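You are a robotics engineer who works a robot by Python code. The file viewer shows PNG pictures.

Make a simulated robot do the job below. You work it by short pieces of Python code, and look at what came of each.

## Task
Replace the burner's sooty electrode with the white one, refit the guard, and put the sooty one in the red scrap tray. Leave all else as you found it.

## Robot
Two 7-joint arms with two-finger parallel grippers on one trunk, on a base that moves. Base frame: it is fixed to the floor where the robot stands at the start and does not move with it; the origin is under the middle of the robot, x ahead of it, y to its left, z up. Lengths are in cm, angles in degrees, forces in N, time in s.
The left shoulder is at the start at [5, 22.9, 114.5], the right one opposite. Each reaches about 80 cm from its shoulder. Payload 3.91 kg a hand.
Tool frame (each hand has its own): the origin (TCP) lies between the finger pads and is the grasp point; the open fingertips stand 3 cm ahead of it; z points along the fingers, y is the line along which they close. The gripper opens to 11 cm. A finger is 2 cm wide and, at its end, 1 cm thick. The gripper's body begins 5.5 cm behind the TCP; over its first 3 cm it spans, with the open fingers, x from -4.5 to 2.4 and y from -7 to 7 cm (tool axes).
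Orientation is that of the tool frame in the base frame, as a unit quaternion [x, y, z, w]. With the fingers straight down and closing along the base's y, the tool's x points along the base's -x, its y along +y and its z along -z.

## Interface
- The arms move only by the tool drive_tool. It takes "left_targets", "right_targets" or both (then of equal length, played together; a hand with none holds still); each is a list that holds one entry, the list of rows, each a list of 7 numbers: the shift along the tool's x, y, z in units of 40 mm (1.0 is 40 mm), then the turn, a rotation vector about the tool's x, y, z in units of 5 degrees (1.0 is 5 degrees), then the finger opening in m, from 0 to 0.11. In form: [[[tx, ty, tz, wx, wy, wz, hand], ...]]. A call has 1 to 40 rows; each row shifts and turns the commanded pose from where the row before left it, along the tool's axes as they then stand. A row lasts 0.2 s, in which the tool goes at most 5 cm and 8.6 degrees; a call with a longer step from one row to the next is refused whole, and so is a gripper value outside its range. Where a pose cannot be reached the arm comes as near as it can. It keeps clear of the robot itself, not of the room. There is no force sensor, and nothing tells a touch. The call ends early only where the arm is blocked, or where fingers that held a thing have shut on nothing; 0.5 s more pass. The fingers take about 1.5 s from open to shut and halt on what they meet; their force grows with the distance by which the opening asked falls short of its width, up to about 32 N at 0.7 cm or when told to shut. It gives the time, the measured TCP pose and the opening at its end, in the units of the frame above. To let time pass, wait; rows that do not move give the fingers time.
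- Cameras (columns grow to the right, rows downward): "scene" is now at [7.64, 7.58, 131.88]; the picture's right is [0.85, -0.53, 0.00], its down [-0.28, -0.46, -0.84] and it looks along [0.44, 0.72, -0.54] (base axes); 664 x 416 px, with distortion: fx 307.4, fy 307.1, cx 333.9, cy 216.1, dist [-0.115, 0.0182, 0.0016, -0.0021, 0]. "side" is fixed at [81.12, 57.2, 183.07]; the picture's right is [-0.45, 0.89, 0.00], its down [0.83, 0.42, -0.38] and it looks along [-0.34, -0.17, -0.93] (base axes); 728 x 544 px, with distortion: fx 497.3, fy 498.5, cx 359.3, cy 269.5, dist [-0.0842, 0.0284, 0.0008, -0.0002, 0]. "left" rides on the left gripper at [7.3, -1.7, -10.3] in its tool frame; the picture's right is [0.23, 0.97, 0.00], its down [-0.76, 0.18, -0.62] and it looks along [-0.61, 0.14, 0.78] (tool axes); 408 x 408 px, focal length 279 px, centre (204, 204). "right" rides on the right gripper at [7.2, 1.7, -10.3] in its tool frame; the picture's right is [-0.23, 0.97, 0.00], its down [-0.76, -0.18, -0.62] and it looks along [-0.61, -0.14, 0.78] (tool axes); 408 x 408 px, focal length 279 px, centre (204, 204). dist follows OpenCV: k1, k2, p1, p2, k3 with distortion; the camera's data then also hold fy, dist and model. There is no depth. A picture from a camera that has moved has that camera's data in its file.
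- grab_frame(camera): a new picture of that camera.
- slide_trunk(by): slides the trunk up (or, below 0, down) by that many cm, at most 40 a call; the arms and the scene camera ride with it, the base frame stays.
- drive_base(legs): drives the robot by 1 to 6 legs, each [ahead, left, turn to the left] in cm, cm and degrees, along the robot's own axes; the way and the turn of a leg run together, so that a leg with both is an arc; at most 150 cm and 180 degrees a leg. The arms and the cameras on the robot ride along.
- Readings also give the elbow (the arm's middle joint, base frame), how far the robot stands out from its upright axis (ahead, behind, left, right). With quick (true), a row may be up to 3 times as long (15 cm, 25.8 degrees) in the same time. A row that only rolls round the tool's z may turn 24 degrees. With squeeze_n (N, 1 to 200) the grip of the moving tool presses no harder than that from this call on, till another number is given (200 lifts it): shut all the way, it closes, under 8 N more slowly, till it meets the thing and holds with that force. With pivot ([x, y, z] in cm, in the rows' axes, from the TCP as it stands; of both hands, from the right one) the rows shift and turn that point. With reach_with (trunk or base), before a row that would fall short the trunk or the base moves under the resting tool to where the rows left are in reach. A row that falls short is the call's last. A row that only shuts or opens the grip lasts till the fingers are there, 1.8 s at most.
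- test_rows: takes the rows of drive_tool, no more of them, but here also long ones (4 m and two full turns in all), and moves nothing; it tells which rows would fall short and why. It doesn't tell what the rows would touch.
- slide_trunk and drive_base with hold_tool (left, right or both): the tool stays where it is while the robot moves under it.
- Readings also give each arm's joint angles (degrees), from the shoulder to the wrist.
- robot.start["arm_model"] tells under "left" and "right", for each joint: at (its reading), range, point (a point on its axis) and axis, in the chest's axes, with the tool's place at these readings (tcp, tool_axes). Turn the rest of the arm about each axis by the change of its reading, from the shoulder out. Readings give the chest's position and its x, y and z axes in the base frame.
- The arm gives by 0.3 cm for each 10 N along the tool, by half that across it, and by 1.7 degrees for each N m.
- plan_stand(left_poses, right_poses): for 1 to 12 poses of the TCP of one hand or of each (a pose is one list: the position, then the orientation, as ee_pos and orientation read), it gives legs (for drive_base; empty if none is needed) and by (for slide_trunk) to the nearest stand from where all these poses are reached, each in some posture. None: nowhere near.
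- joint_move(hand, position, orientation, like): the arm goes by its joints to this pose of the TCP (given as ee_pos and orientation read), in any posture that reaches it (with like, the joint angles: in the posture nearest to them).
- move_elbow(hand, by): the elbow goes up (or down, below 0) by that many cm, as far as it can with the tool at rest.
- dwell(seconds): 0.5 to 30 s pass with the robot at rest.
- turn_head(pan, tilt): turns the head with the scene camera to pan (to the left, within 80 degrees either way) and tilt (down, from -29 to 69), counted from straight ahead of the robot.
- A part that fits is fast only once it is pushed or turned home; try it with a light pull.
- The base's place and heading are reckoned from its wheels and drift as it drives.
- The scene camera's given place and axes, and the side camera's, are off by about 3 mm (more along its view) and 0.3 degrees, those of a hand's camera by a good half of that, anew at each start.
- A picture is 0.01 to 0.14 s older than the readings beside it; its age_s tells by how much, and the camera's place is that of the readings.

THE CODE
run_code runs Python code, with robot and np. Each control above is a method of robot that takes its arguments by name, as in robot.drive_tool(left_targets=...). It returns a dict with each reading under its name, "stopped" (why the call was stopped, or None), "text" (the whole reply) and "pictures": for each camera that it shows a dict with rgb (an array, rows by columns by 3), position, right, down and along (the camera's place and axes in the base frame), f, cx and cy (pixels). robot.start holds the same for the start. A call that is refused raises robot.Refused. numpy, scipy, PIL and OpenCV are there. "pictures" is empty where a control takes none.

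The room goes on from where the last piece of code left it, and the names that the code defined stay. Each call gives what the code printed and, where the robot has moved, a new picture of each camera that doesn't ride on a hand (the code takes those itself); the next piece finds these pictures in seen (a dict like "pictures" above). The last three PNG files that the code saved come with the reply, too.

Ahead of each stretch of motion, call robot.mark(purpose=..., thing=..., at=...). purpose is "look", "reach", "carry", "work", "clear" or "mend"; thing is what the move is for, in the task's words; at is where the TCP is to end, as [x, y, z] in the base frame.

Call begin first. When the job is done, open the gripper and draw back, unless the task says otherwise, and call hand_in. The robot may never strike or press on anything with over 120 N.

Request:
begin()

```text
The code runs in /workdir/runs/start0.
t: 0.0
left_ee_pos: [36.16, 40.41, 108.63]
left_orientation: [-0.001, 1.0, 0.0, 0.0]
left_grip_width: 11.0
left_joint angles: [-7.9, 110.1, 19.3, 110.5, 112.4, -92.6, 25.9]
left_elbow: [8.28, 51.87, 125.41]
right_ee_pos: [28.46, 4.26, 110.24]
right_orientation: [0.001, 1.0, 0.0, 0.0]
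right_grip_width: 11.01
right_joint angles: [101.0, 5.3, -71.1, 108.6, 107.3, -104.8, 107.5]
right_elbow: [35.26, -23.9, 121.14]
trunk travel left (down, up): [-36.5, 13.8]
robot x, y, heading: [-0.06, -0.32, 0.1]
stands out: [41.6, 29.5, 58.8, 30.2]
chest position: [-0.05, -0.01, 114.48]
chest axes: [[1.0, 0.0, 0.0], [0.0, 1.0, 0.0], [0.0, 0.0, 1.0]]
head pan, tilt: [58.1, 32.6]
at 0 s; pictures: scene, side
```

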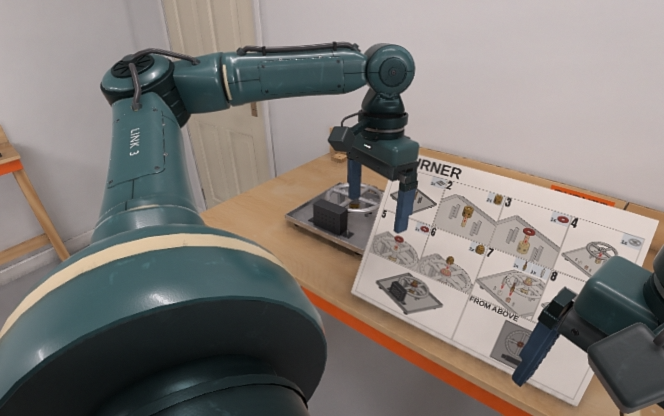

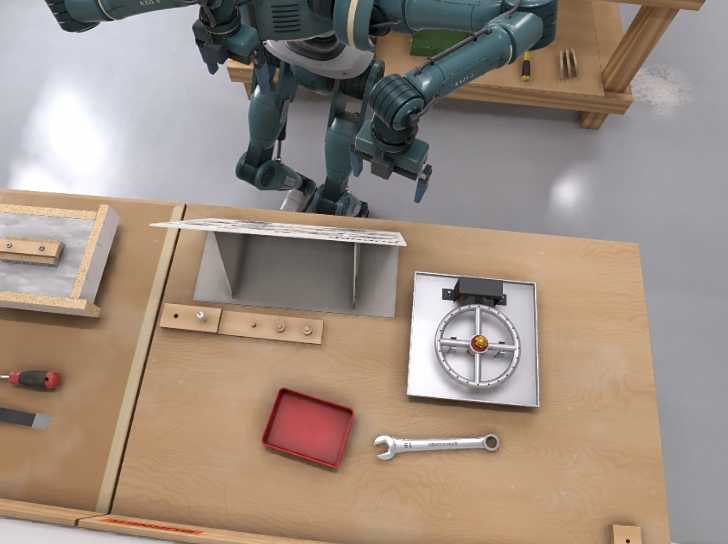

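```python
from PIL import Image
import cv2
print(robot.start.keys())
print(robot.start['text'])
print(robot.start['arm_model'])
def save(p,name,box=None,s=1):
    im=Image.fromarray(np.asarray(p['rgb'] if isinstance(p,dict) else p).astype(np.uint8))
    if box: im=im.crop(box)
    im=im.resize((int(im.width*s),int(im.height*s)),Image.LANCZOS)
    im.save(name)
P=robot.start['pictures']
for k in P: print(k,{a:b for a,b in P[k].items() if a!='rgb'})
save(P['scene'],'a.png',(340,140,664,416),4)
save(P['side'],'b.png',(390,250,560,420),6)
save(P['side'],'c.png',(140,280,380,480),4)
```

```text
dict_keys(['stopped', 'text', 't', 'left_ee_pos', 'left_orientation', 'left_grip_width', 'left_joint angles', 'left_elbow', 'right_ee_pos', 'right_orientation', 'right_grip_width', 'right_joint angles', 'right_elbow', 'trunk travel left (down, up)', 'robot x, y, heading', 'stands out', 'chest position', 'chest axes', 'head pan, tilt', 'pictures', 'arm_model'])
t: 0.0
left_ee_pos: [36.16, 40.41, 108.63]
left_orientation: [-0.001, 1.0, 0.0, 0.0]
left_grip_width: 11.0
left_joint angles: [-7.9, 110.1, 19.3, 110.5, 112.4, -92.6, 25.9]
left_elbow: [8.28, 51.87, 125.41]
right_ee_pos: [28.46, 4.26, 110.24]
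right_orientation: [0.001, 1.0, 0.0, 0.0]
right_grip_width: 11.01
right_joint angles: [101.0, 5.3, -71.1, 108.6, 107.3, -104.8, 107.5]
right_elbow: [35.26, -23.9, 121.14]
trunk travel left (down, up): [-36.5, 13.8]
robot x, y, heading: [-0.06, -0.32, 0.1]
stands out: [41.6, 29.5, 58.8, 30.2]
chest position: [-0.05, -0.01, 114.48]
chest axes: [[1.0, 0.0, 0.0], [0.0, 1.0, 0.0], [0.0, 0.0, 1.0]]
head pan, tilt: [58.1, 32.6]
{'left': {'at': [-7.9, 110.13, 19.27, 110.53, 112.43, -92.64, 25.91], 'range': [[-66.0, 170.0], [-23.0, 147.0], [-147.0, 147.0], [2.0, 144.0], [-164.0, 164.0], [-115.0, 115.0], [-172.0, 172.0]], 'point': [[5.0, 16.46, 0.0], [5.0, 22.9, 0.0], [5.44, 31.63, 3.17], [8.42, 51.78, 10.92], [17.83, 49.28, 12.13], [36.16, 40.39, 13.07], [36.17, 40.39, 7.57]], 'axis': [[0.0, -1.0, 0.0], [0.9905, 0.0, -0.1375], [-0.0473, -0.9389, -0.3409], [0.205, 0.3249, -0.9233], [-0.8989, 0.4356, -0.0463], [-0.4361, -0.8999, -0.0002], [-0.0002, -0.0001, 1.0]], 'slides': [False, False, False, False, False, False, False], 'tcp': [36.17, 40.39, -5.93], 'tool_axes': [[-1.0, -0.0011, -0.0002], [-0.0011, 1.0, 0.0001], [0.0002, 0.0001, -1.0]]}, 'right': {'at': [101.02, 5.33, -71.12, 108.64, 107.29, -104.83, 107.45], 'range': [[-66.0, 170.0], [-23.0, 147.0], [-147.0, 147.0], [2.0, 144.0], [-164.0, 164.0], [-115.0, 115.0], [-172.0, 172.0]], 'point': [[5.0, -16.46, 0.0], [5.0, -22.9, 0.0], [14.09, -23.76, 1.77], [35.35, -23.89, 6.57], [34.43, -14.61, 9.6], [28.53, 4.2, 14.83], [28.53, 4.2, 9.33]], 'axis': [[0.0, -1.0, 0.0], [0.1912, 0.0, -0.9815], [0.9773, -0.0928, 0.1904], [-0.2104, -0.3223, 0.923], [-0.2894, 0.9223, 0.2561], [0.9541, 0.2994, 0.0], [0.0, 0.0001, -1.0]], 'slides': [False, False, False, False, False, False, False], 'tcp': [28.53, 4.2, -4.17], 'tool_axes': [[-1.0, 0.0006,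 0.0], [0.0006, 1.0, 0.0001], [0.0, 0.0001, -1.0]]}}
scene {'position': array([  7.64,   7.58, 131.88]), 'right': array([ 0.8494, -0.5278,  0.    ]), 'down': array([-0.2844, -0.4577, -0.8424]), 'along': array([ 0.4446,  0.7155, -0.5388]), 'f': 307.4, 'cx': 333.9, 'cy': 216.1, 'fy': 307.1, 'dist': array([-0.115 ,  0.0182,  0.0016, -0.0021,  0.    ]), 'model': 'radial', 'age_s': 0.025}
right {'position': array([ 21.34,   5.8 , 120.6 ]), 'right': array([0.2289, 0.9734, 0.    ]), 'down': array([ 0.7611, -0.1791,  0.6234]), 'along': array([ 0.6068, -0.1428, -0.7819]), 'f': 278.6, 'cx': 204.0, 'cy': 204.0, 'age_s': 0.022}
left {'position': array([ 28.89,  38.81, 118.84]), 'right': array([-2.292e-01,  9.734e-01,  2.000e-04]), 'down': array([0.761 , 0.179 , 0.6236]), 'along': array([ 0.6069,  0.1432, -0.7817]), 'f': 278.6, 'cx': 204.0, 'cy': 204.0, 'age_s': 0.02}
side {'position': array([ 81.12,  57.2 , 183.07]), 'right': array([-0.4525,  0.8918,  0.    ]), 'down': array([ 0.8254,  0.4188, -0.3787]), 'along': array([-0.3377, -0.1713, -0.9255]), 'f': 497.3, 'cx': 359.3, 'cy': 269.5, 'fy': 498.5, 'dist': array([-0.0842,  0.0284,  0.0008, -0.0002,  0.    ]), 'model': 'radial', 'age_s': 0.029}
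at 0 s; pictures: a.png, b.png, c.png
```

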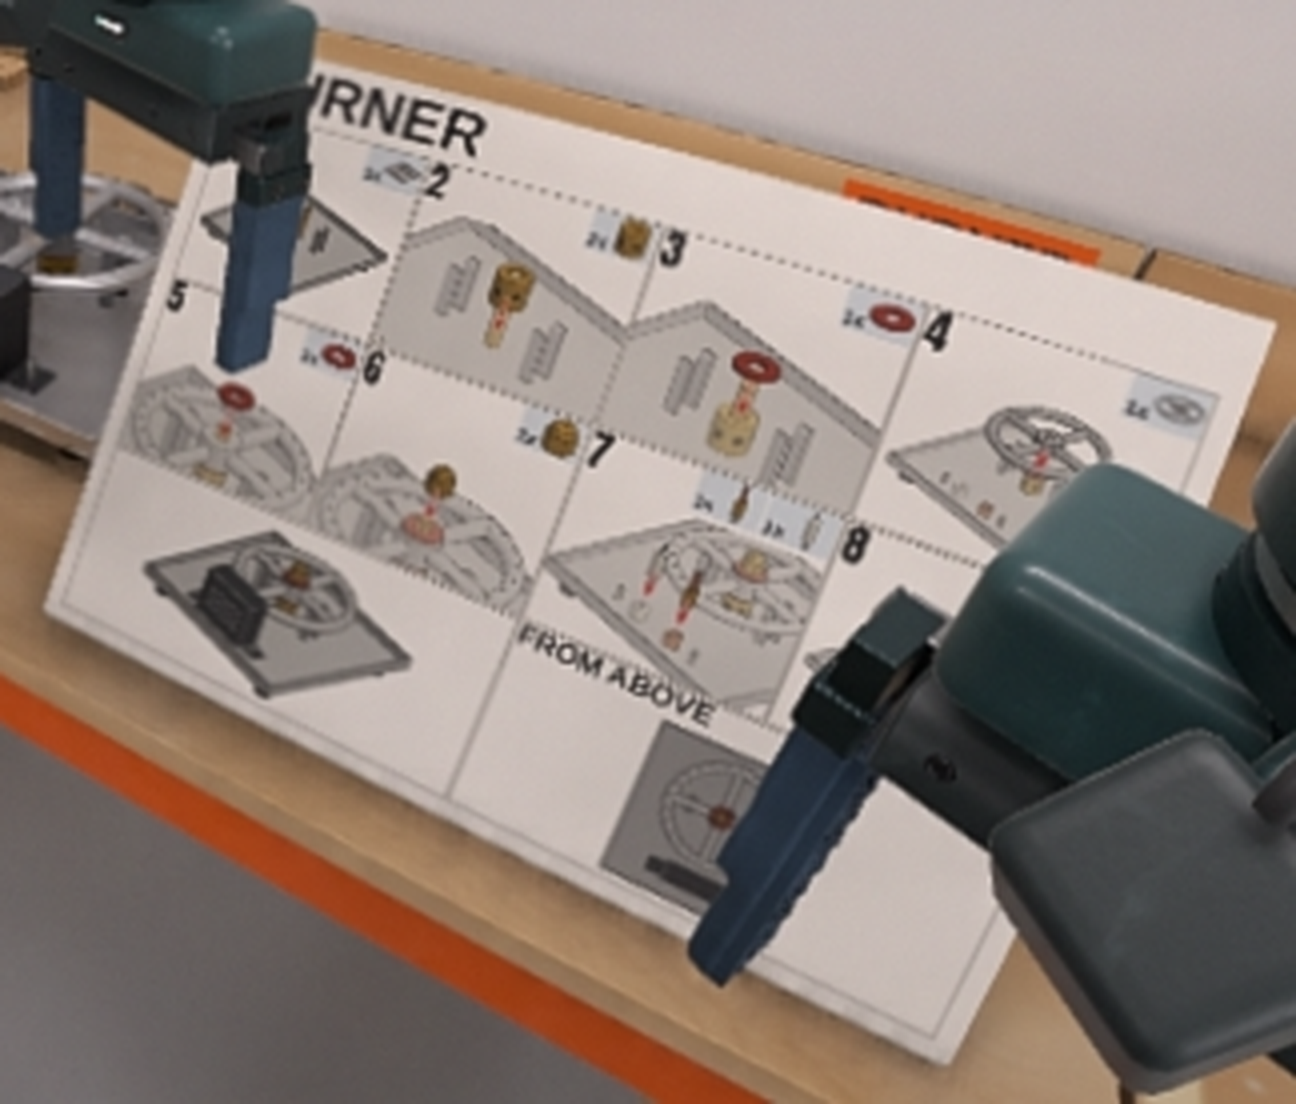

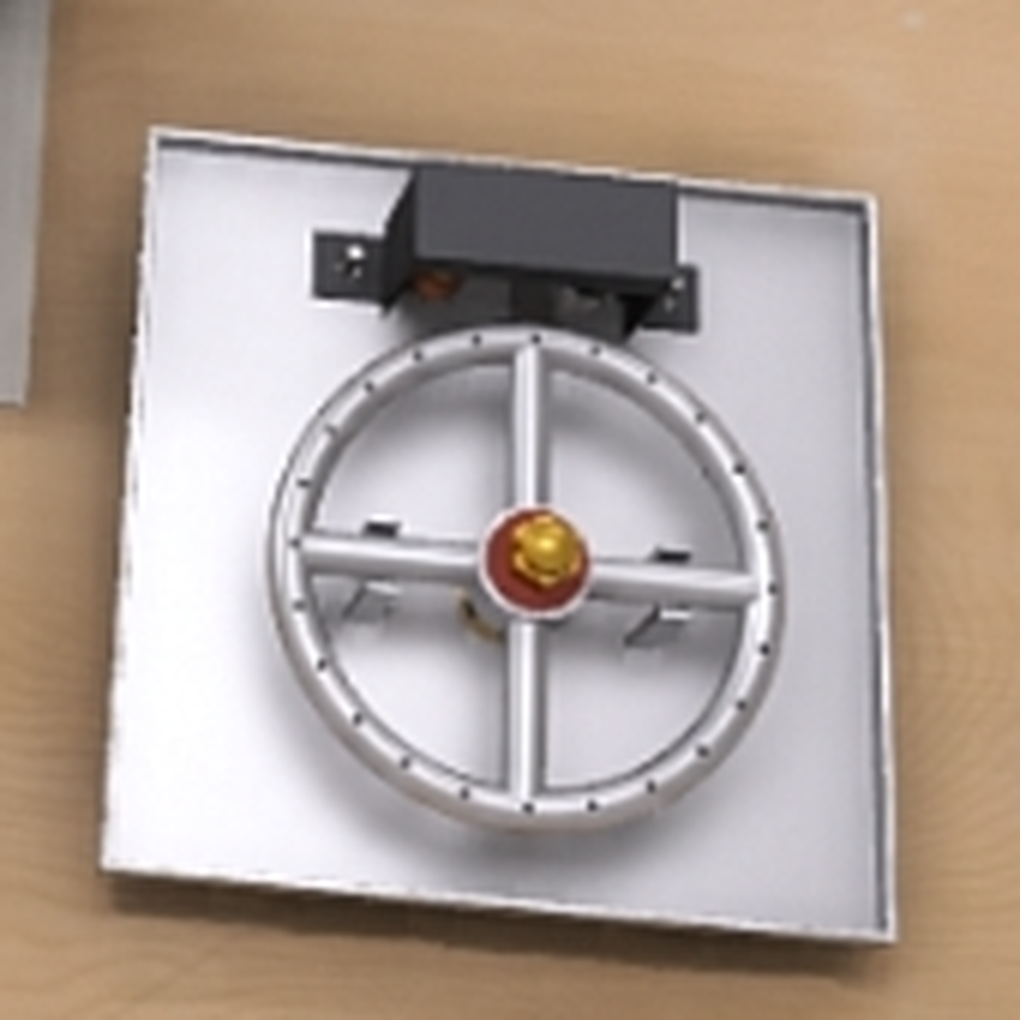

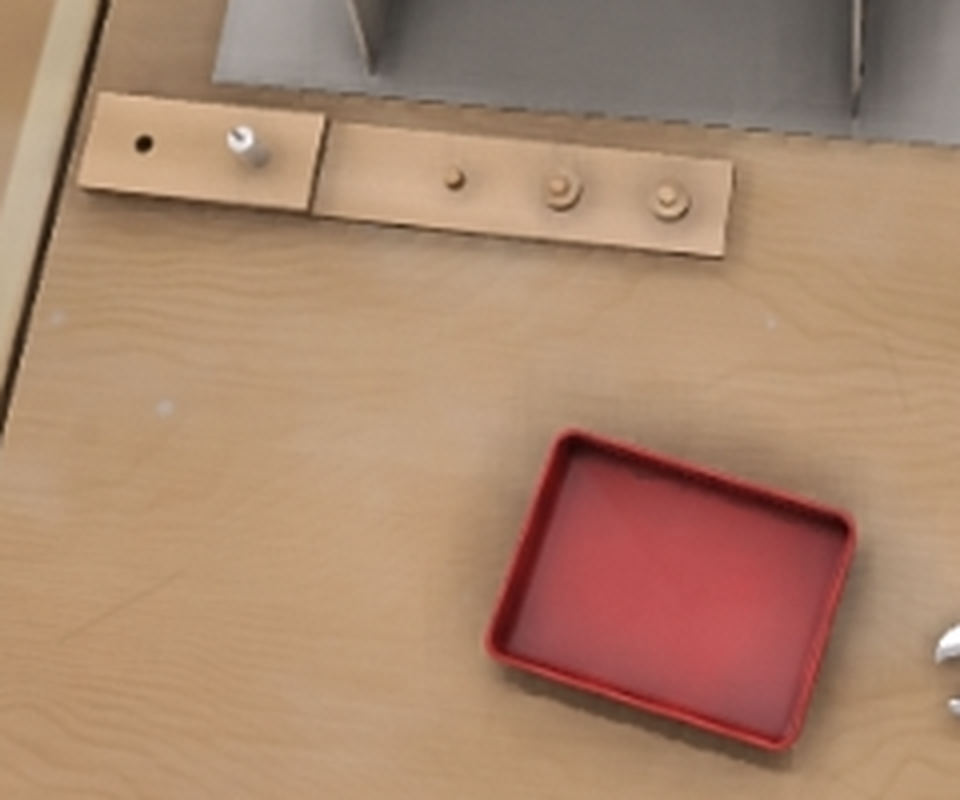

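```python
save(P['left'],'a.png',None,2.5)
save(P['right'],'b.png',None,2.5)
save(P['scene'],'c.png',(270,160,400,270),8)
```

```text
at 0 s; pictures: a.png, b.png, c.png
```

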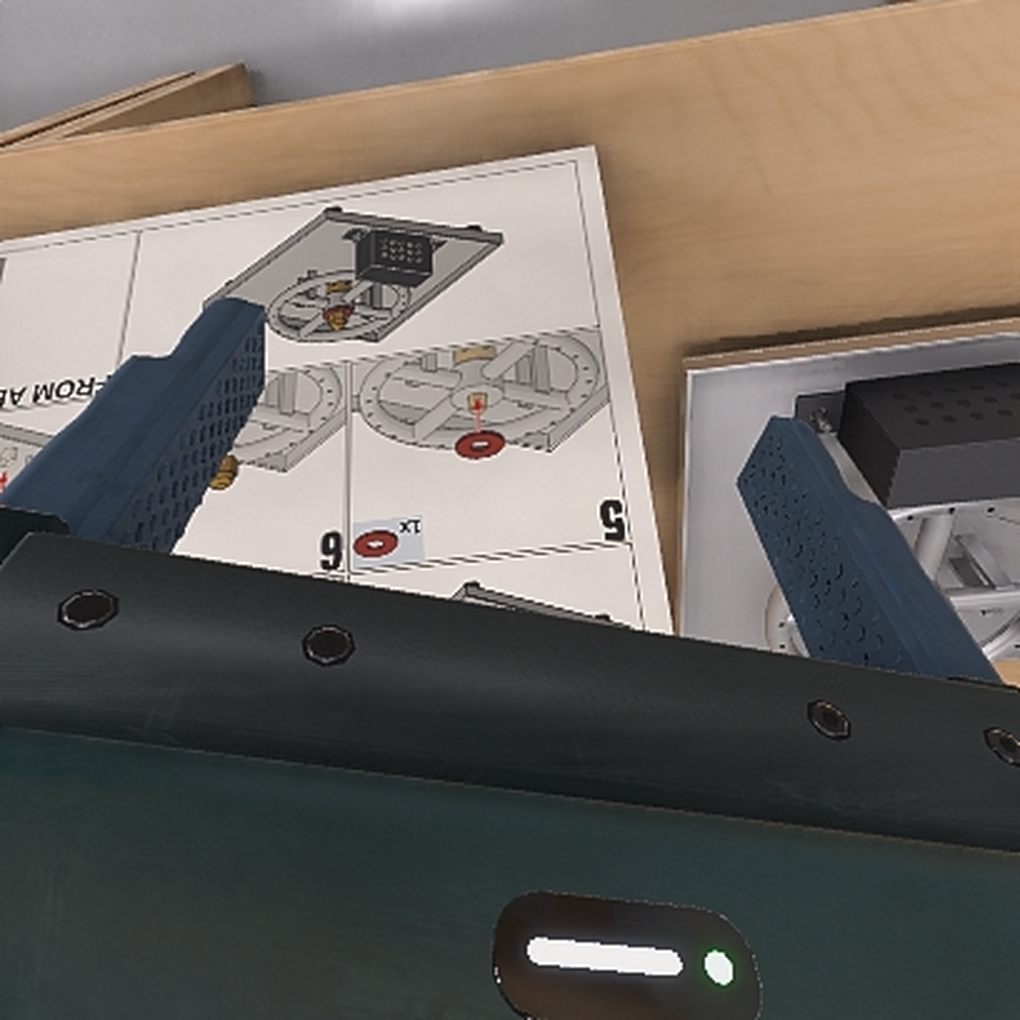

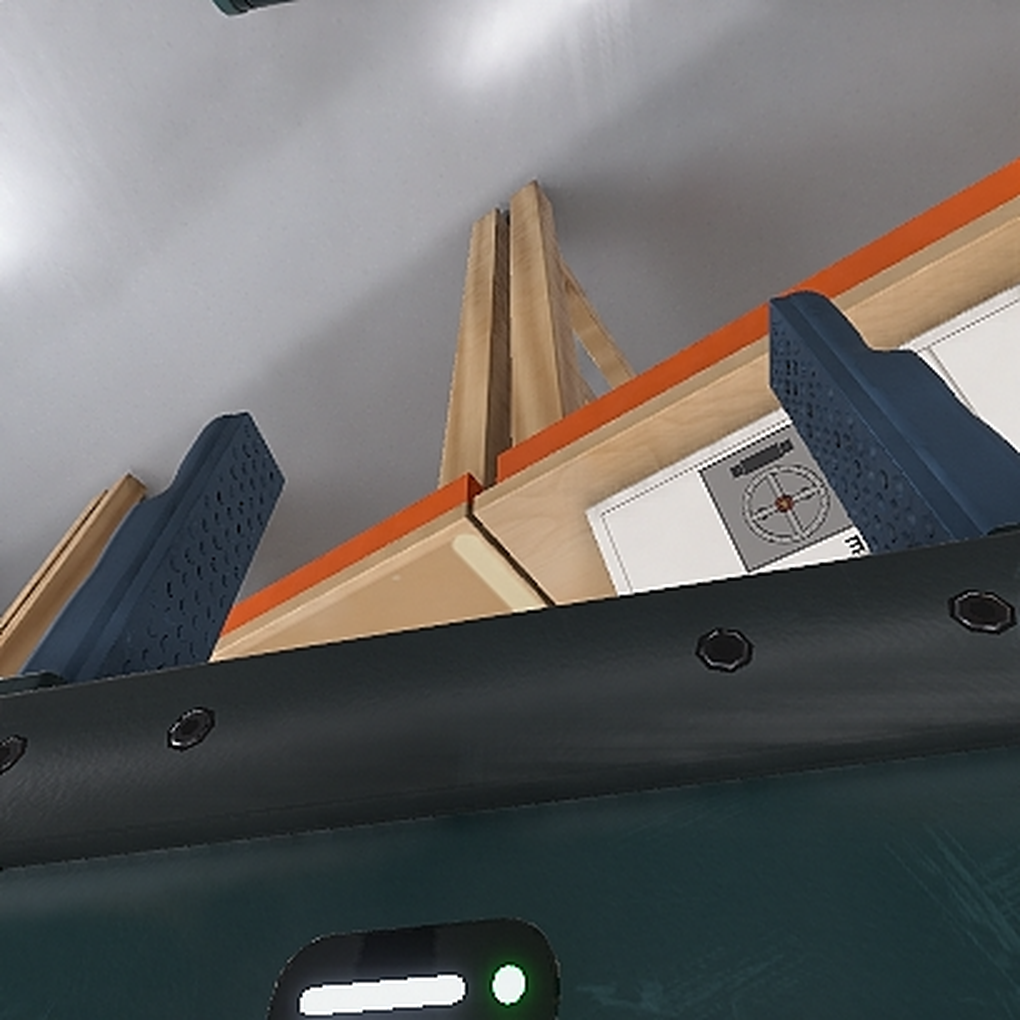

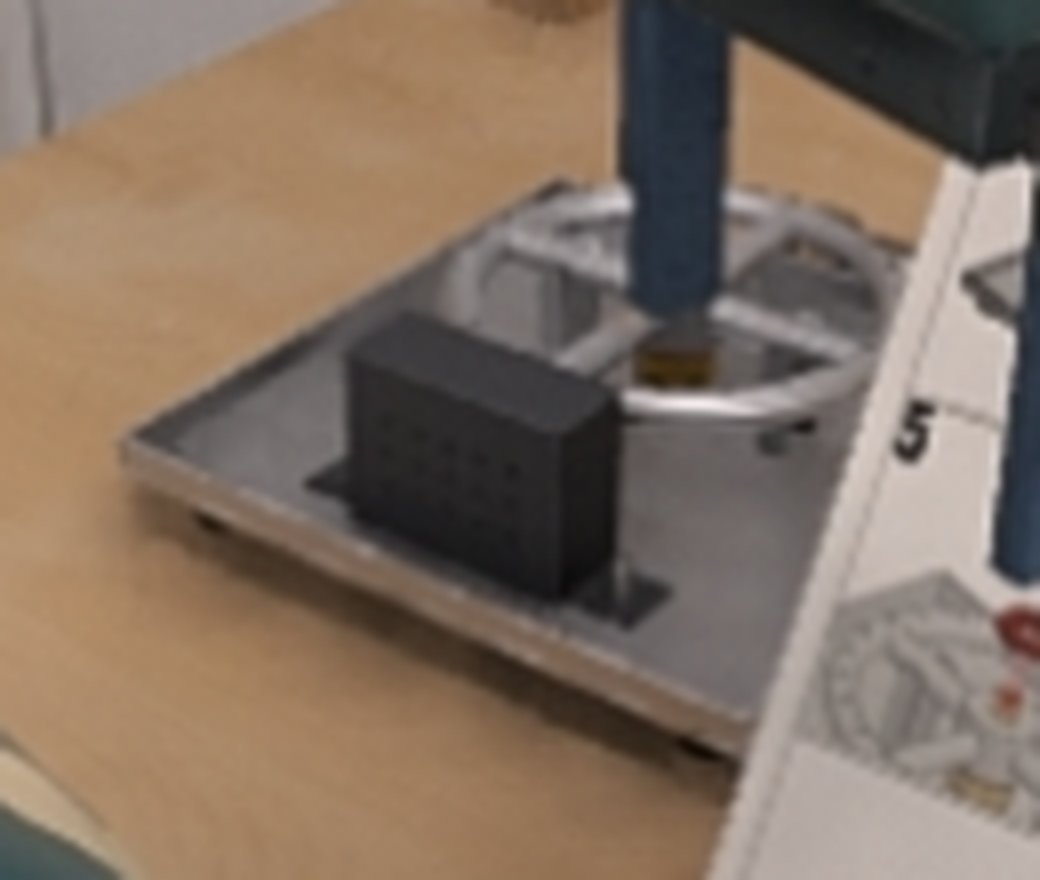

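```python
from scipy.spatial.transform import Rotation as Rot
np.set_printoptions(precision=2,suppress=True)
def Kof(p): return np.array([[p['f'],0,p['cx']],[0,p.get('fy',p['f']),p['cy']],[0,0,1.]])
def Rof(p): return np.array([p['right'],p['down'],p['along']],float)
def ray(p,u,v):
    d=p.get('dist',None)
    d=np.zeros(5) if d is None else np.array(d,float)
    n=cv2.undistortPointsIter(np.array([[[u,v]]],float),Kof(p),d,None,None,(3,100,1e-10))[0,0] if hasattr(cv2,'undistortPointsIter') else cv2.undistortPoints(np.array([[[u,v]]],float),Kof(p),d)[0,0]
    r=Rof(p).T@np.array([n[0],n[1],1]); return np.array(p['position'],float),r/np.linalg.norm(r)
def proj(p,X):
    X=np.atleast_2d(np.array(X,float))
    d=p.get('dist',None); d=np.zeros(5) if d is None else np.array(d,float)
    c=(X-np.array(p['position']))@Rof(p).T
    return cv2.projectPoints(c,np.zeros(3),np.zeros(3),Kof(p),d)[0][:,0]
def onz(p,u,v,z):
    o,r=ray(p,u,v); return o+r*(z-o[2])/r[2]
def tri(*obs):
    A=np.zeros((3,3));b=np.zeros(3);L=[]
    for p,u,v in obs:
        o,r=ray(p,u,v);M=np.eye(3)-np.outer(r,r);A+=M;b+=M@o;L.append((o,M))
    X=np.linalg.solve(A,b)
    return X,np.array([np.linalg.norm(M@(X-o)) for o,M in L])
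S=lambda u,v:(P['side'],390+u/6,250+v/6)
C=lambda u,v:(P['scene'],270+u/8,160+v/8)
Lf=lambda u,v:(P['left'],u/2.5,v/2.5)
print('guard FL',tri(S(677,183),C(350,355)))
print('guard BL',tri(S(677,275),C(405,315)))
print('guard FR',tri(S(415,168),C(565,432),Lf(902,447)))
print('guard BR',tri(S(413,260),C(620,385),Lf(886,508)))
print('pan FL',tri(S(878,194),C(122,442)))
print('pan FR',tri(S(150,128),Lf(685,370)))
print('pan BL',tri(S(897,940),C(560,180)))
print('tab FR',tri(S(315,232),C(630,628),Lf(797,396)))
print('tab BR',tri(S(311,297),C(672,590)))
print('pin top',tri(S(355,252),C(623,560)))
print('board TL?',tri((P['side'],405,246),(P['scene'],400,152)))
print('board TR',tri((P['side'],150,225),(P['scene'],340+1275/4,140+320/4)))
print('board BL',tri((P['scene'],340+45/4,140+610/4),Lf(596,146)))
print('board BR',tri((P['scene'],340+945/4,140+1065/4),(P['right'],586/2.5,511/2.5)))
print('bench corner',tri((P['side'],186,204),(P['right'],474/2.5,503/2.5)))
```

```text
guard FL (array([38.  , 66.37, 93.29]), array([0.26, 0.26]))
guard BL (array([40.81, 67.59, 93.22]), array([0.12, 0.12]))
guard FR (array([41.22, 58.81, 93.52]), array([0.12, 0.21, 0.31]))
guard BR (array([44.18, 59.98, 93.61]), array([0.15, 0.22, 0.28]))
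pan FL (array([32.82, 73.26, 88.16]), array([0.35, 0.35]))
pan FR (array([41.96, 50.24, 89.06]), array([0.13, 0.13]))
pan BL (array([56.09, 82.31, 87.91]), array([0.28, 0.28]))
tab FR (array([42.39, 56.71, 87.42]), array([0.13, 0.35, 0.41]))
tab BR (array([44.43, 57.41, 87.21]), array([0.04, 0.04]))
pin top (array([42.89, 58.04, 88.58]), array([0.12, 0.12]))
board TL? (array([ 47.9 ,  48.44, 110.81]), array([0.11, 0.11]))
board TR (array([ 63.45,   9.8 , 111.32]), array([0.11, 0.11]))
board BL (array([34.63, 44.16, 83.86]), array([0.03, 0.03]))
board BR (array([56.56,  3.72, 77.12]), array([0.03, 0.03]))
bench corner (array([48.58, -3.38, 84.39]), array([0.41, 0.41]))
at 0 s; pictures: none, as the robot has not moved
```

```python
sd=P['side']
th=np.radians(21.7); U=np.array([np.cos(th),np.sin(th),0]); V=np.array([-np.sin(th),np.cos(th),0]); Z=np.array([0,0,1.])
def B(X): X=np.array(X,float); return np.array([X@U,X@V,X[2]])
def W(b): return b[0]*U+b[1]*V+b[2]*Z
for n,(u,v,z) in dict(benchR=(186,204,84.4),benchL=(638,243,84.4),benchLb=(670,540,84.4),white_top=(200,315,92),white_base=(203.5,319,87),hole=(176,316,87),
   tray=(308,428,85),tray1=(281,388,87),tray2=(355,409,87),tray3=(338,469,87),tray4=(262,443,87),panFL=(390+878/6,250+194/6,88),panFR=(390+150/6,250+128/6,88),panBL=(390+897/6,250+940/6,88),panBR=(390+102/6,250+868/6,88),
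   wrench1=(375,447,84.5),wrench2=(499,442,84.5),standL=(395,317,84.5),standR=(193,300,84.5),btL=(405,246,111),btR=(150,225,111),nut=(481,341,95)).items():
    X=onz(sd,u,v,z); print(n,X,B(X))
for X in ([38,66.37,93.3],[40.81,67.59,93.2],[41.22,58.81,93.5],[44.18,59.98,93.6],[34.63,44.16,83.86]): print(B(X))
print(B(robot.start['left_ee_pos']),B(robot.start['right_ee_pos']))
save(sd,'a.png',None,2)
save(sd,'b.png',(160,295,230,340),14)
print(tri((P['scene'],340+945/4,140+1065/4),(P['right'],586/2.5,511/2.5)))
save(P['scene'],'c.png',None,2)
```

```text
benchR [48.65 -3.84 84.4 ] [ 43.78 -21.55  84.4 ]
benchL [10.98 91.94 84.4 ] [44.2  81.36 84.4 ]
benchLb [ 66.85 113.54  84.4 ] [104.09  80.78  84.4 ]
white_top [70.16 17.28 92.  ] [71.58 -9.89 92.  ]
white_base [69.94 16.2  87.  ] [ 70.97 -10.81  87.  ]
hole [72.01 10.79 87.  ] [ 70.89 -16.6   87.  ]
tray [78.69 45.04 85.  ] [89.76 12.76 85.  ]
tray1 [74.63 37.11 87.  ] [83.07  6.89 87.  ]
tray2 [71.68 51.51 87.  ] [85.64 21.35 87.  ]
tray3 [82.57 53.61 87.  ] [96.54 19.28 87.  ]
tray4 [84.99 39.02 87.  ] [93.4   4.83 87.  ]
panFL [32.42 73.51 88.  ] [57.3  56.31 88.  ]
panFR [41.59 50.04 88.  ] [57.15 31.12 88.  ]
panBL [55.89 82.49 88.  ] [82.43 55.98 88.  ]
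panBR [65.01 59.11 88.  ] [82.26 30.88 88.  ]
wrench1 [75.98 57.92 84.5 ] [92.01 25.72 84.5 ]
wrench2 [64.65 78.65 84.5 ] [89.15 49.17 84.5 ]
standL [51.24 50.31 84.5 ] [66.21 27.79 84.5 ]
standR [67.19 10.82 84.5 ] [ 66.43 -14.79  84.5 ]
btL [ 47.91  48.54 111.  ] [ 62.46  27.39 111.  ]
btR [ 63.38   9.46 111.  ] [ 62.39 -14.65 111.  ]
nut [51.46 66.98 95.  ] [72.58 43.2  95.  ]
[59.85 47.62 93.3 ]
[62.91 47.71 93.2 ]
[60.04 39.4  93.5 ]
[63.23 39.39 93.6 ]
[48.5  28.23 83.86]
[ 48.54  24.18 108.63] [ 28.02  -6.56 110.24]
(array([56.56,  3.72, 77.12]), array([0.03, 0.03]))
at 0 s; pictures: a.png, b.png, c.png
```

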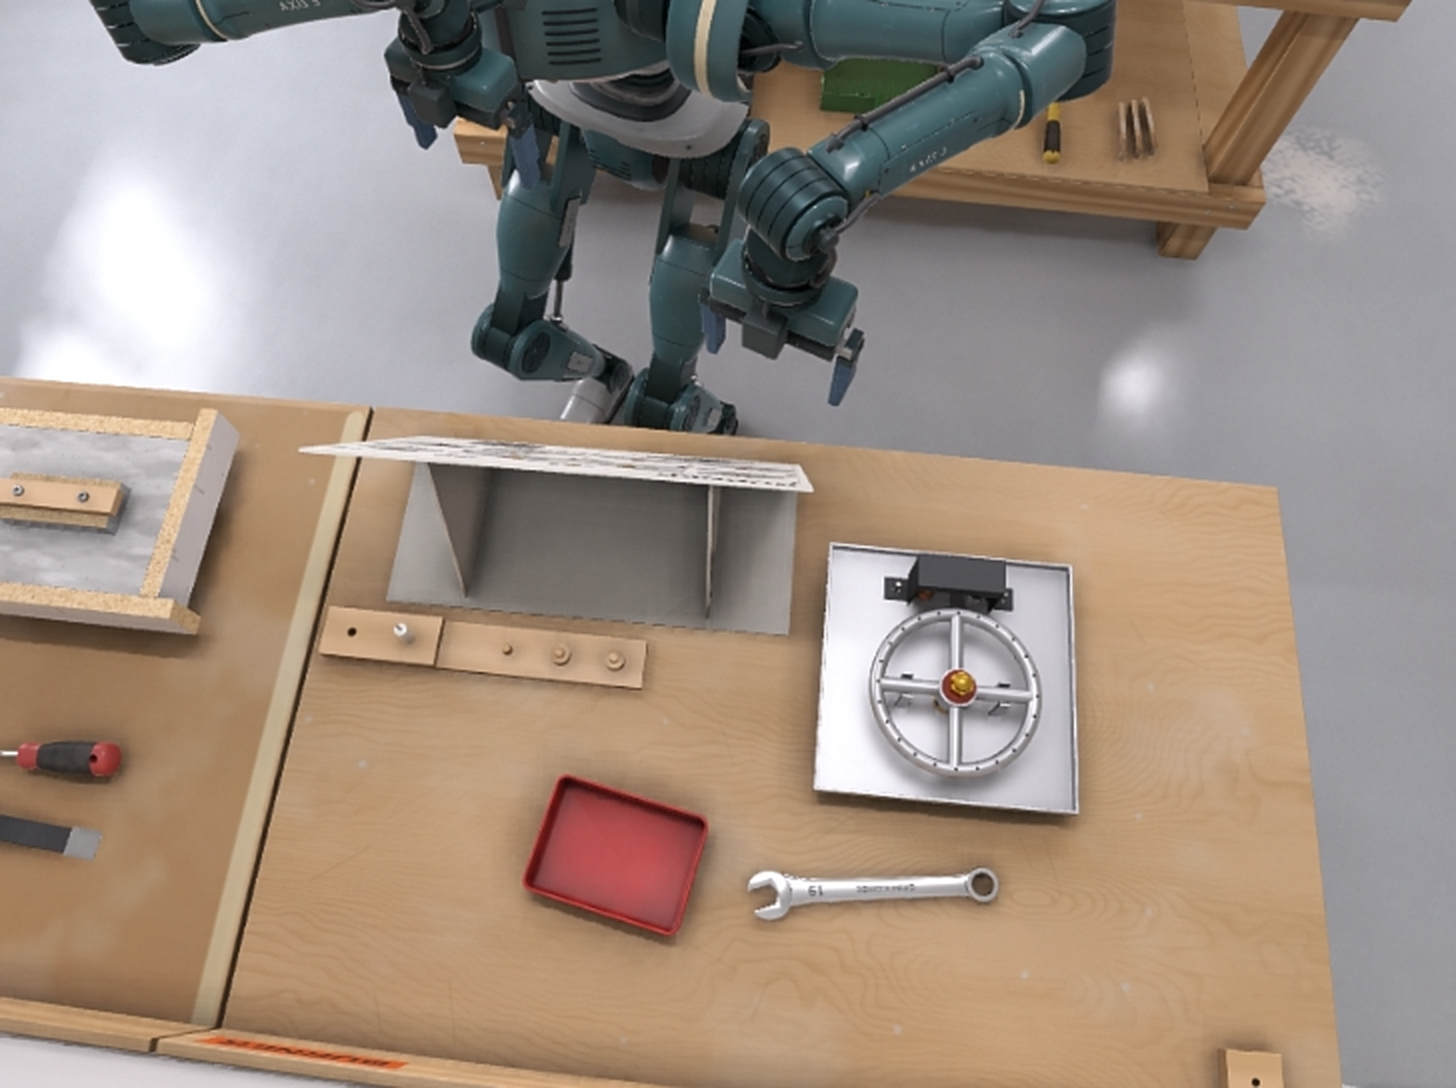

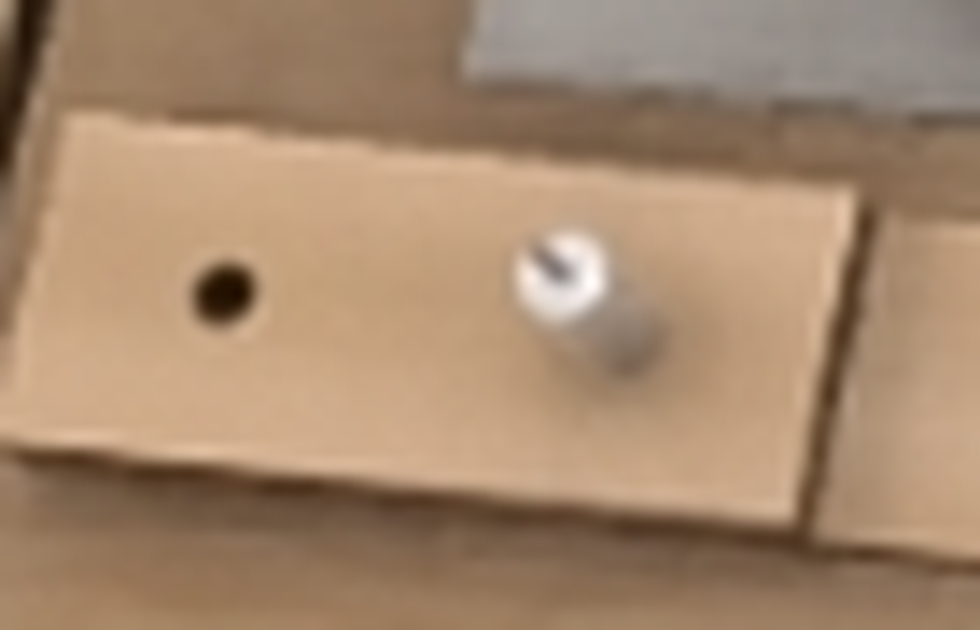

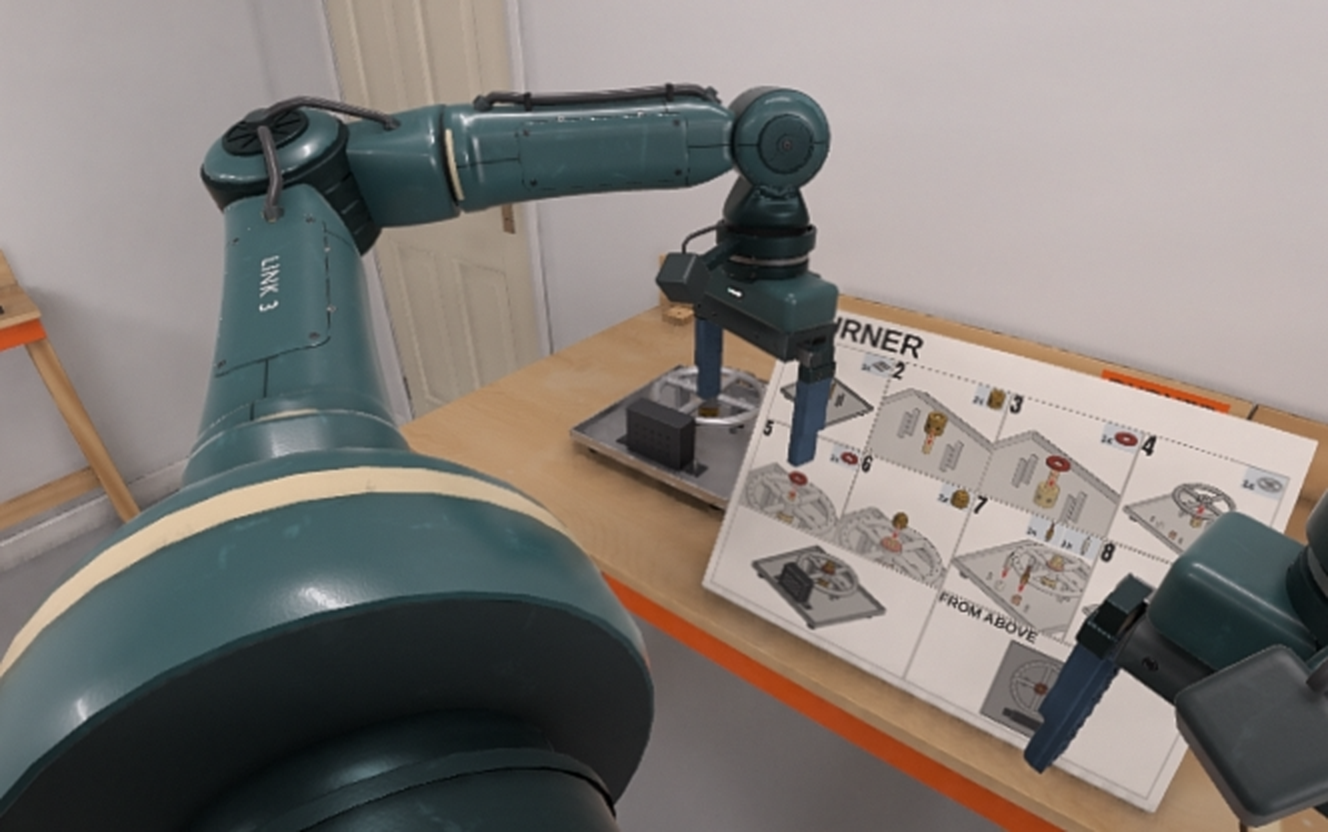

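```python
for n,(u,v,z) in dict(kneeR=(255,185,45),kneeL=(345,215,45),foot=(290,210,5),pelvis=(330,78,88),shelf1=(228,62,22),shelf2=(632,100,22),top2=(705,3,84),leg2=(592,128,0)).items():
    X=onz(sd,u,v,z); print(n,X,B(X))
for n,(u,v,z) in dict(legfoot=(535/2.5,182/2.5,0),floorlimit=(800/2.5,290/2.5,0),floorlimit20=(800/2.5,290/2.5,20)).items():
    X=onz(P['right'],u,v,z); print(n,X,B(X))
print(B(onz(P['left'],200,28,0)),B(onz(P['left'],200,28,20)),B(onz(P['left'],200,28,84)))
print(B(onz(P['scene'],360,335,0)),B(onz(P['scene'],360,335,20)))
AM=robot.start['arm_model']
def fk(hand,q):
    m=AM[hand]; R=np.eye(3); t=np.zeros(3); pts=[]
    for i in range(7):
        p=np.array(m['point'][i]);a=np.array(m['axis'][i]);a=a/np.linalg.norm(a)
        pts.append(R@p+t)
        Ri=Rot.from_rotvec(a*np.radians(q[i]-m['at'][i])).as_matrix()
        t=R@(p-Ri@p)+t; R=R@Ri
    return R@np.array(m['tcp'])+t, R@np.array(m['tool_axes']).T, np.array(pts)
from scipy.optimize import least_squares
R0=np.diag([-1.,1,-1])
def Rb(yaw=0,tilt=0): # in bench axes; tilt>0: fingers lean ahead
    return Rot.from_euler('z',yaw,degrees=True).as_matrix()@Rot.from_euler('y',-tilt,degrees=True).as_matrix()@R0
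def ik(hand,p,R,q3,q0):
    rg=np.array(AM[hand]['range'])
    def f(q):
        t,Rr,_=fk(hand,q); return np.r_[t-p,20*Rot.from_matrix(Rr@R.T).as_rotvec(),0.1*(q[2]-q3)]
    s=least_squares(f,np.clip(q0,rg[:,0]+1,rg[:,1]-1),bounds=(rg[:,0],rg[:,1])); return s.x,s.cost
def boarddist(X):
    X=np.atleast_2d(X); p0=np.array([48.5,84]);p1=np.array([62.5,111.3]);d=p1-p0
    t=np.clip(((X[:,[0,2]]-p0)@d)/(d@d),0,1); c=p0+t[:,None]*d
    db=X[:,1]-np.clip(X[:,1],-14.8,27.8)
    return np.sqrt(((X[:,[0,2]]-c)**2).sum(1)+db**2)
for ch in ([20,30,128],[23,30,128],[23,24,128],[25,30,128]):
    ch=np.array(ch,float);print('chest',ch)
    for n,p,R in (('white',[71,-10.8,91],Rb(0,0)),('sock',[62,45.7,94],Rb(0,0)),('tray',[88,13,90],Rb(0,30))):
        for q3 in (-90,-115,-140):
            q,c=ik('right',np.array(p)-ch,R,q3,[100,20,q3,70,60,-70,30])
            pts=fk('right',q)[2]+ch
            seg=np.r_[np.linspace(pts[1],pts[3],20),np.linspace(pts[3],pts[5],30)]
            print('  ',n,q.round(0),round(c,2),'elbow',pts[3].round(0),'clr',boarddist(seg).min().round(1))
```

```text
kneeR [ 19.69 -11.92  45.  ] [ 13.88 -18.35  45.  ]
kneeL [16.3  19.28 45.  ] [22.27 11.88 45.  ]
foot [  5.6  -12.82   5.  ] [  0.46 -13.98   5.  ]
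pelvis [ 3.89  9.85 88.  ] [ 7.25  7.71 88.  ]
shelf1 [-38.24 -66.99  22.  ] [-60.3  -48.11  22.  ]
shelf2 [-98.74  95.21  22.  ] [-56.54 124.97  22.  ]
top2 [-77.06  91.53  84.  ] [-37.76 113.54  84.  ]
leg2 [-97.43  87.41   0.  ] [-58.21 117.24   0.  ]
legfoot [50.11  3.16  0.  ] [ 47.73 -15.59   0.  ]
floorlimit [78.23 45.11  0.  ] [89.36 12.99  0.  ]
floorlimit20 [68.79 38.59 20.  ] [78.19 10.42 20.  ]
[53.95 22.06  0.  ] [51.81 22.61 20.  ] [44.93 24.4  84.  ]
[94.52 50.36  0.  ] [81.68 43.37 20.  ]
chest [ 20.  30. 128.]
   white [ 69.  54. -90.  69.  84. -69.  16.] 0.0 elbow [ 44. -17. 121.] clr 1.9
   white [  83.   52. -115.   69.   97.  -60.   16.] 0.0 elbow [ 45. -16. 125.] clr 3.1
   white [  96.   45. -140.   69.  115.  -50.   12.] 0.0 elbow [ 48. -14. 129.] clr 4.3
   sock [ 68. -16. -90.  57.  69. -84.  74.] 0.0 elbow [ 52.  18. 117.] clr 7.5
   sock [  84.  -19. -115.   57.   98.  -68.   76.] 0.0 elbow [ 53.  19. 124.] clr 9.9
   sock [  93.  -23. -130.   60.  117.  -56.   74.] 0.72 elbow [ 53.  21. 128.] clr 11.5
   tray [ 68.  16. -90.  44.  59. -46.  41.] 0.0 elbow [ 53.   0. 117.] clr 1.5
   tray [  77.   14. -115.   44.   77.  -38.   47.] 0.0 elbow [ 55.   1. 120.] clr 3.9
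   tray [  85.    8. -140.   44.  100.  -28.   47.] 0.0 elbow [ 56.   4. 124.] clr 5.7
chest [ 23.  30. 128.]
   white [ 67.  59. -90.  78.  82. -69.  20.] 0.0 elbow [ 44. -19. 121.] clr 2.1
   white [  84.   57. -115.   78.   93.  -60.   21.] 0.0 elbow [ 46. -18. 125.] clr 3.3
   white [  98.   51. -140.   78.  108.  -49.   18.] 0.0 elbow [ 49. -16. 129.] clr 4.6
   sock [ 66. -14. -90.  65.  67. -86.  80.] 0.0 elbow [ 55.  17. 116.] clr 5.8
   sock [  85.  -18. -115.   65.   96.  -67.   83.] 0.0 elbow [ 57.  18. 125.] clr 9.2
   sock [  96.  -23. -129.   67.  115.  -54.   80.] 0.68 elbow [ 56.  21. 129.] clr 11.5
   tray [ 67.  23. -90.  58.  52. -50.  50.] 0.0 elbow [ 55.  -3. 116.] clr 1.8
   tray [  79.   20. -115.   58.   67.  -40.   59.] 0.0 elbow [ 57.  -2. 121.] clr 5.1
   tray [  89.   13. -140.   58.   84.  -28.   64.] 0.0 elbow [ 58.   2. 126.] clr 7.6
chest [ 23.  24. 128.]
   white [ 67.  55. -90.  84.  79. -70.  30.] 0.0 elbow [ 46. -23. 121.] clr 2.1
   white [  84.   53. -115.   84.   89.  -60.   31.] 0.0 elbow [ 48. -23. 125.] clr 3.5
   white [  99.   46. -140.   84.  104.  -48.   30.] 0.0 elbow [ 50. -20. 130.] clr 5.0
   sock [ 66. -23. -90.  54.  66. -82.  78.] 1.05 elbow [ 53.  15. 117.] clr 6.4
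   sock [  77.  -23. -105.   56.   85.  -71.   81.] 2.16 elbow [ 55.  15. 121.] clr 7.3
   sock [  84.  -23. -115.   59.   96.  -63.   82.] 6.45 elbow [ 56.  15. 124.] clr 7.9
   tray [ 67.  14. -90.  54.  50. -52.  54.] 0.0 elbow [ 56.  -5. 116.] clr 1.8
   tray [  78.   12. -115.   54.   66.  -42.   62.] 0.0 elbow [ 58.  -4. 121.] clr 5.2
   tray [  87.    5. -140.   54.   86.  -31.   67.] 0.0 elbow [ 59.  -0. 125.] clr 7.5
chest [ 25.  30. 128.]
   white [ 66.  63. -90.  83.  81. -68.  22.] 0.0 elbow [ 45. -20. 122.] clr 2.3
   white [  84.   61. -115.   83.   90.  -59.   23.] 0.0 elbow [ 46. -19. 125.] clr 3.4
   white [  99.   55. -140.   83.  103.  -49.   22.] 0.0 elbow [ 49. -17. 129.] clr 4.7
   sock [ 65. -13. -90.  70.  65. -87.  84.] 0.0 elbow [ 57.  16. 115.] clr 4.7
   sock [  85.  -18. -115.   70.   94.  -66.   88.] 0.0 elbow [ 59.  18. 125.] clr 8.9
   sock [  97.  -23. -129.   71.  113.  -53.   84.] 0.73 elbow [ 58.  21. 130.] clr 11.5
   tray [ 66.  26. -90.  66.  49. -52.  55.] 0.0 elbow [ 56.  -5. 116.] clr 2.1
   tray [  79.   23. -115.   66.   61.  -41.   65.] 0.0 elbow [ 59.  -4. 122.] clr 5.8
   tray [  90.   15. -140.   66.   74.  -28.   74.] 0.0 elbow [ 60.   0. 127.] clr 8.6
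at 0 s; pictures: none, as the robot has not moved
```

```python
from scipy.interpolate import PchipInterpolator, CubicSpline
from scipy.spatial.transform import Slerp, RotationSpline
RW=np.array([U,V,Z]).T   # bench -> base
st=dict(robot.start)
def upd(r):
    for k,v in r.items():
        if k not in('pictures',): st[k]=v
    return r
def pose(h): return B(st[h+'_ee_pos']), RW.T@Rot.from_quat(st[h+'_orientation']).as_matrix()
def ypr(R):
    e=Rot.from_matrix(R@R0.T).as_euler('ZYX',degrees=True); return np.array([e[0],-e[1],e[2]])
def Rypr(e): return Rot.from_euler('ZYX',[e[0],-e[1],e[2]],degrees=True).as_matrix()@R0
def show(hs=('left','right')):
    print('t',st['t'],'stopped',st['stopped'],'chest',B(st['chest position']),st['robot x, y, heading'])
    for h in hs:
        p,R=pose(h); print(h,p,ypr(R),'grip',st[h+'_grip_width'],'elbow',B(st[h+'_elbow']),st[h+'_joint angles'])
def mark(purpose,thing,b): robot.mark(purpose=purpose,thing=thing,at=[float(round(x,1)) for x in W(b)])
def bcam(p):
    q=dict(p)
    for k in('position','right','down','along'): q[k]=RW.T@np.array(p[k],float)
    return q
def grab(c):
    r=robot.grab_frame(camera=c); return bcam(r['pictures'][c])
def plan(h,wps,v=3.5,w=7.0,n=None,start=None,ease=True):
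    """wps: (a,b,z,yaw,tilt,grip_cm[,roll]) in bench axes; smooth path through them"""
    p,R=pose(h) if start is None else start[:2]
    e=ypr(R); g0=GR[h] if start is None else start[2]
    K=[np.r_[p,e[0],e[1],g0,e[2]]]+[np.r_[np.array(x,float),[0]*(7-len(x))] for x in wps]; K=np.array(K)
    d=[max(np.linalg.norm(K[i+1,:3]-K[i,:3])/v,np.linalg.norm((K[i+1]-K[i])[[3,4,6]])/w,1e-3) for i in range(len(K)-1)]
    s=np.r_[0,np.cumsum(d)]; f=PchipInterpolator(s,K)
    N=n or int(np.ceil(s[-1]*1.08+(2 if ease else 0)))
    wt=np.ones(N)
    if ease and N>=5: wt[0]=wt[-1]=.33; wt[1]=wt[-2]=.7
    elif ease and N>=3: wt[0]=wt[-1]=.55
    T=f(np.cumsum(wt)/wt.sum()*s[-1]); rows=[]
    for k in T:
        Rn=Rypr(k[[3,4,6]]); rows.append([*(R.T@(k[:3]-p)/4),*(np.degrees(Rot.from_matrix(R.T@Rn).as_rotvec())/5),float(np.clip(k[5],0,11))/100]); p,R=k[:3],Rn
    return [[float(x) for x in r] for r in rows],T
GR={'left':11.,'right':11.}
def run(h,rows,**kw):
    r=upd(robot.drive_tool(**{h+'_targets':[rows]},**kw)); GR[h]=rows[-1][6]*100; show((h,)); return r
def go(h,wps,v=3.5,w=7.0,n=None,**kw): return run(h,plan(h,wps,v,w,n)[0],**kw)
def leg_to(a,b,hd):
    x,y,h=st['robot x, y, heading']; d=W([a,b,0])[:2]-np.array([x,y]); t=np.radians(hd+21.7-h)
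    ang=-np.radians(h)-t/2; k=1 if abs(t)<1e-4 else (t/2)/np.sin(t/2)
    l=k*np.array([[np.cos(ang),-np.sin(ang)],[np.sin(ang),np.cos(ang)]])@d
    return [float(l[0]),float(l[1]),float(np.degrees(t))]
lg=leg_to(17,5,0); print(lg)
mark('reach','white electrode',[45.5,9.3,110.2])
r=upd(robot.drive_base(legs=[lg])); print(r['text']); show()
```

```text
[15.975841971465124, 8.449748248862536, 21.599999999999998]
t: 1.9
left_ee_pos: [32.47, 62.14, 108.64]
left_orientation: [-0.189, 0.982, 0.0, 0.0]
left_grip_width: 11.0
left_joint angles: [-7.9, 110.1, 19.3, 110.5, 112.4, -92.6, 25.9]
left_elbow: [2.32, 62.59, 125.32]
right_ee_pos: [38.85, 25.73, 110.29]
right_orientation: [-0.189, 0.982, 0.001, 0.001]
right_grip_width: 11.01
right_joint angles: [101.0, 5.3, -71.1, 108.7, 107.3, -104.8, 107.5]
right_elbow: [55.53, 2.05, 121.0]
trunk travel left (down, up): [-36.5, 13.8]
robot x, y, heading: [14.01, 11.25, 21.6]
stands out: [41.7, 29.5, 58.8, 30.2]
chest position: [13.84, 11.26, 114.53]
chest axes: [[0.9286, 0.3712, -0.0004], [-0.3712, 0.9286, -0.0003], [0.0003, 0.0004, 1.0]]
head pan, tilt: [58.1, 32.6]
t 1.9 stopped None chest [ 17.02   5.34 114.53] [14.01, 11.25, 21.6]
left [ 53.14  45.73 108.64] [ 0.09 -0.    0.  ] grip 11.0 elbow [ 25.3   57.3  125.32] [-7.9, 110.1, 19.3, 110.5, 112.4, -92.6, 25.9]
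right [ 45.61   9.54 110.29] [0.09 0.13 0.09] grip 11.01 elbow [ 52.35 -18.63 121.  ] [101.0, 5.3, -71.1, 108.7, 107.3, -104.8, 107.5]
at 2 s; pictures: scene, side
```

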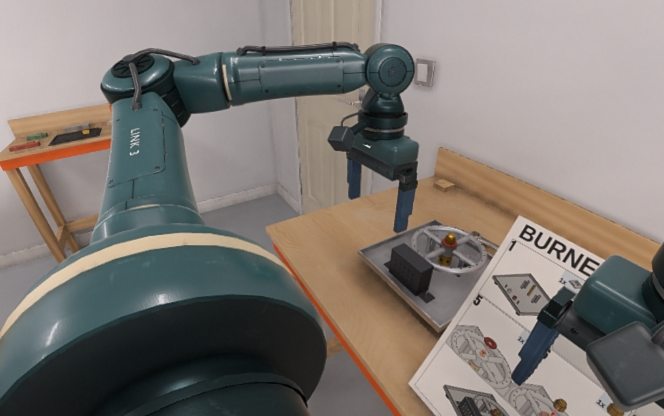

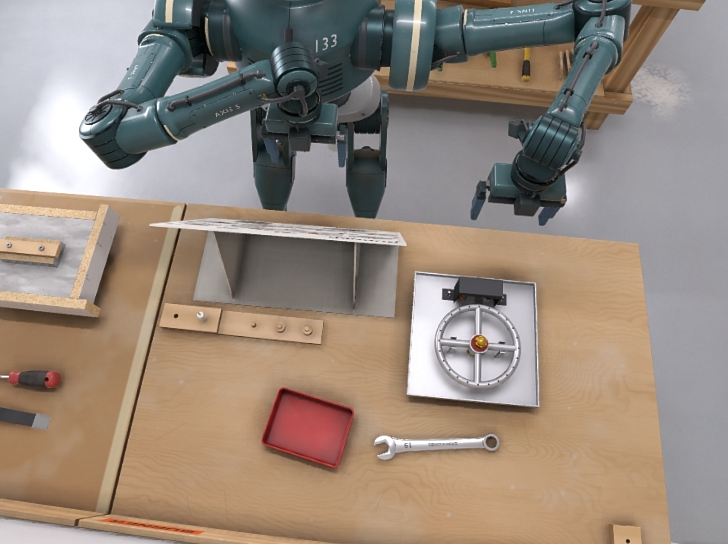

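```python
sdB=bcam(P['side']); sc1=bcam(seen['scene']); l1=grab('left'); r1=grab('right')
wp=[(48,-8,110,35,8,9),(55,-23,107,72,18,6.5),(66,-25,103,88,25,5),(71,-21,100.5,90,25,4.5)]
rows,T=plan('right',wp); print(len(rows)); print(T)
r=robot.test_rows(right_targets=[rows]); print(r['text']); print(r.keys())
rows2,T2=plan('right',wp+[(71,-11.5,91,90,25,4.5)])
print(robot.test_rows(right_targets=[rows2])['text'])
save(l1,'a.png',None,2.5);save(r1,'b.png',None,2.5);save(sc1,'c.png',(350,210,500,340),7)
```

```text
20
[[ 45.64   8.45 110.29   2.09   0.54  10.89   0.08]
 [ 45.77   6.17 110.28   6.32   1.43  10.67   0.07]
 [ 46.06   2.98 110.25  12.37   2.73  10.33   0.05]
 [ 46.48  -0.09 110.2   18.4    4.08   9.99   0.03]
 [ 46.98  -3.06 110.14  24.42   5.46   9.64   0.01]
 [ 47.55  -5.91 110.07  30.43   6.89   9.28   0.  ]
 [ 48.15  -8.65 109.97  36.44   8.35   8.91   0.  ]
 [ 48.87 -11.53 109.75  42.64   9.87   8.52   0.  ]
 [ 49.76 -14.5  109.38  48.97  11.43   8.12   0.  ]
 [ 50.82 -17.33 108.88  55.26  13.03   7.71   0.  ]
 [ 52.06 -19.84 108.3   61.34  14.68   7.3    0.  ]
 [ 53.47 -21.81 107.65  67.04  16.36   6.89   0.  ]
 [ 55.06 -23.03 106.97  72.18  18.06   6.49   0.  ]
 [ 57.39 -23.81 106.13  77.26  20.21   6.07   0.  ]
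 [ 60.49 -24.46 105.06  82.19  22.59   5.65   0.  ]
 [ 63.72 -24.88 103.91  86.13  24.44   5.26   0.  ]
 [ 66.48 -24.95 102.79  88.27  25.     4.95   0.  ]
 [ 68.81 -23.57 101.68  89.47  25.     4.7    0.  ]
 [ 70.32 -21.87 100.88  89.94  25.     4.56   0.  ]
 [ 71.   -21.   100.5   90.    25.     4.5    0.  ]]
every row is in reach
dict_keys(['stopped', 'text', 'every row is in reach', 'pictures'])
every row is in reach
at 2 s; pictures: scene, side, a.png, b.png, c.png
```

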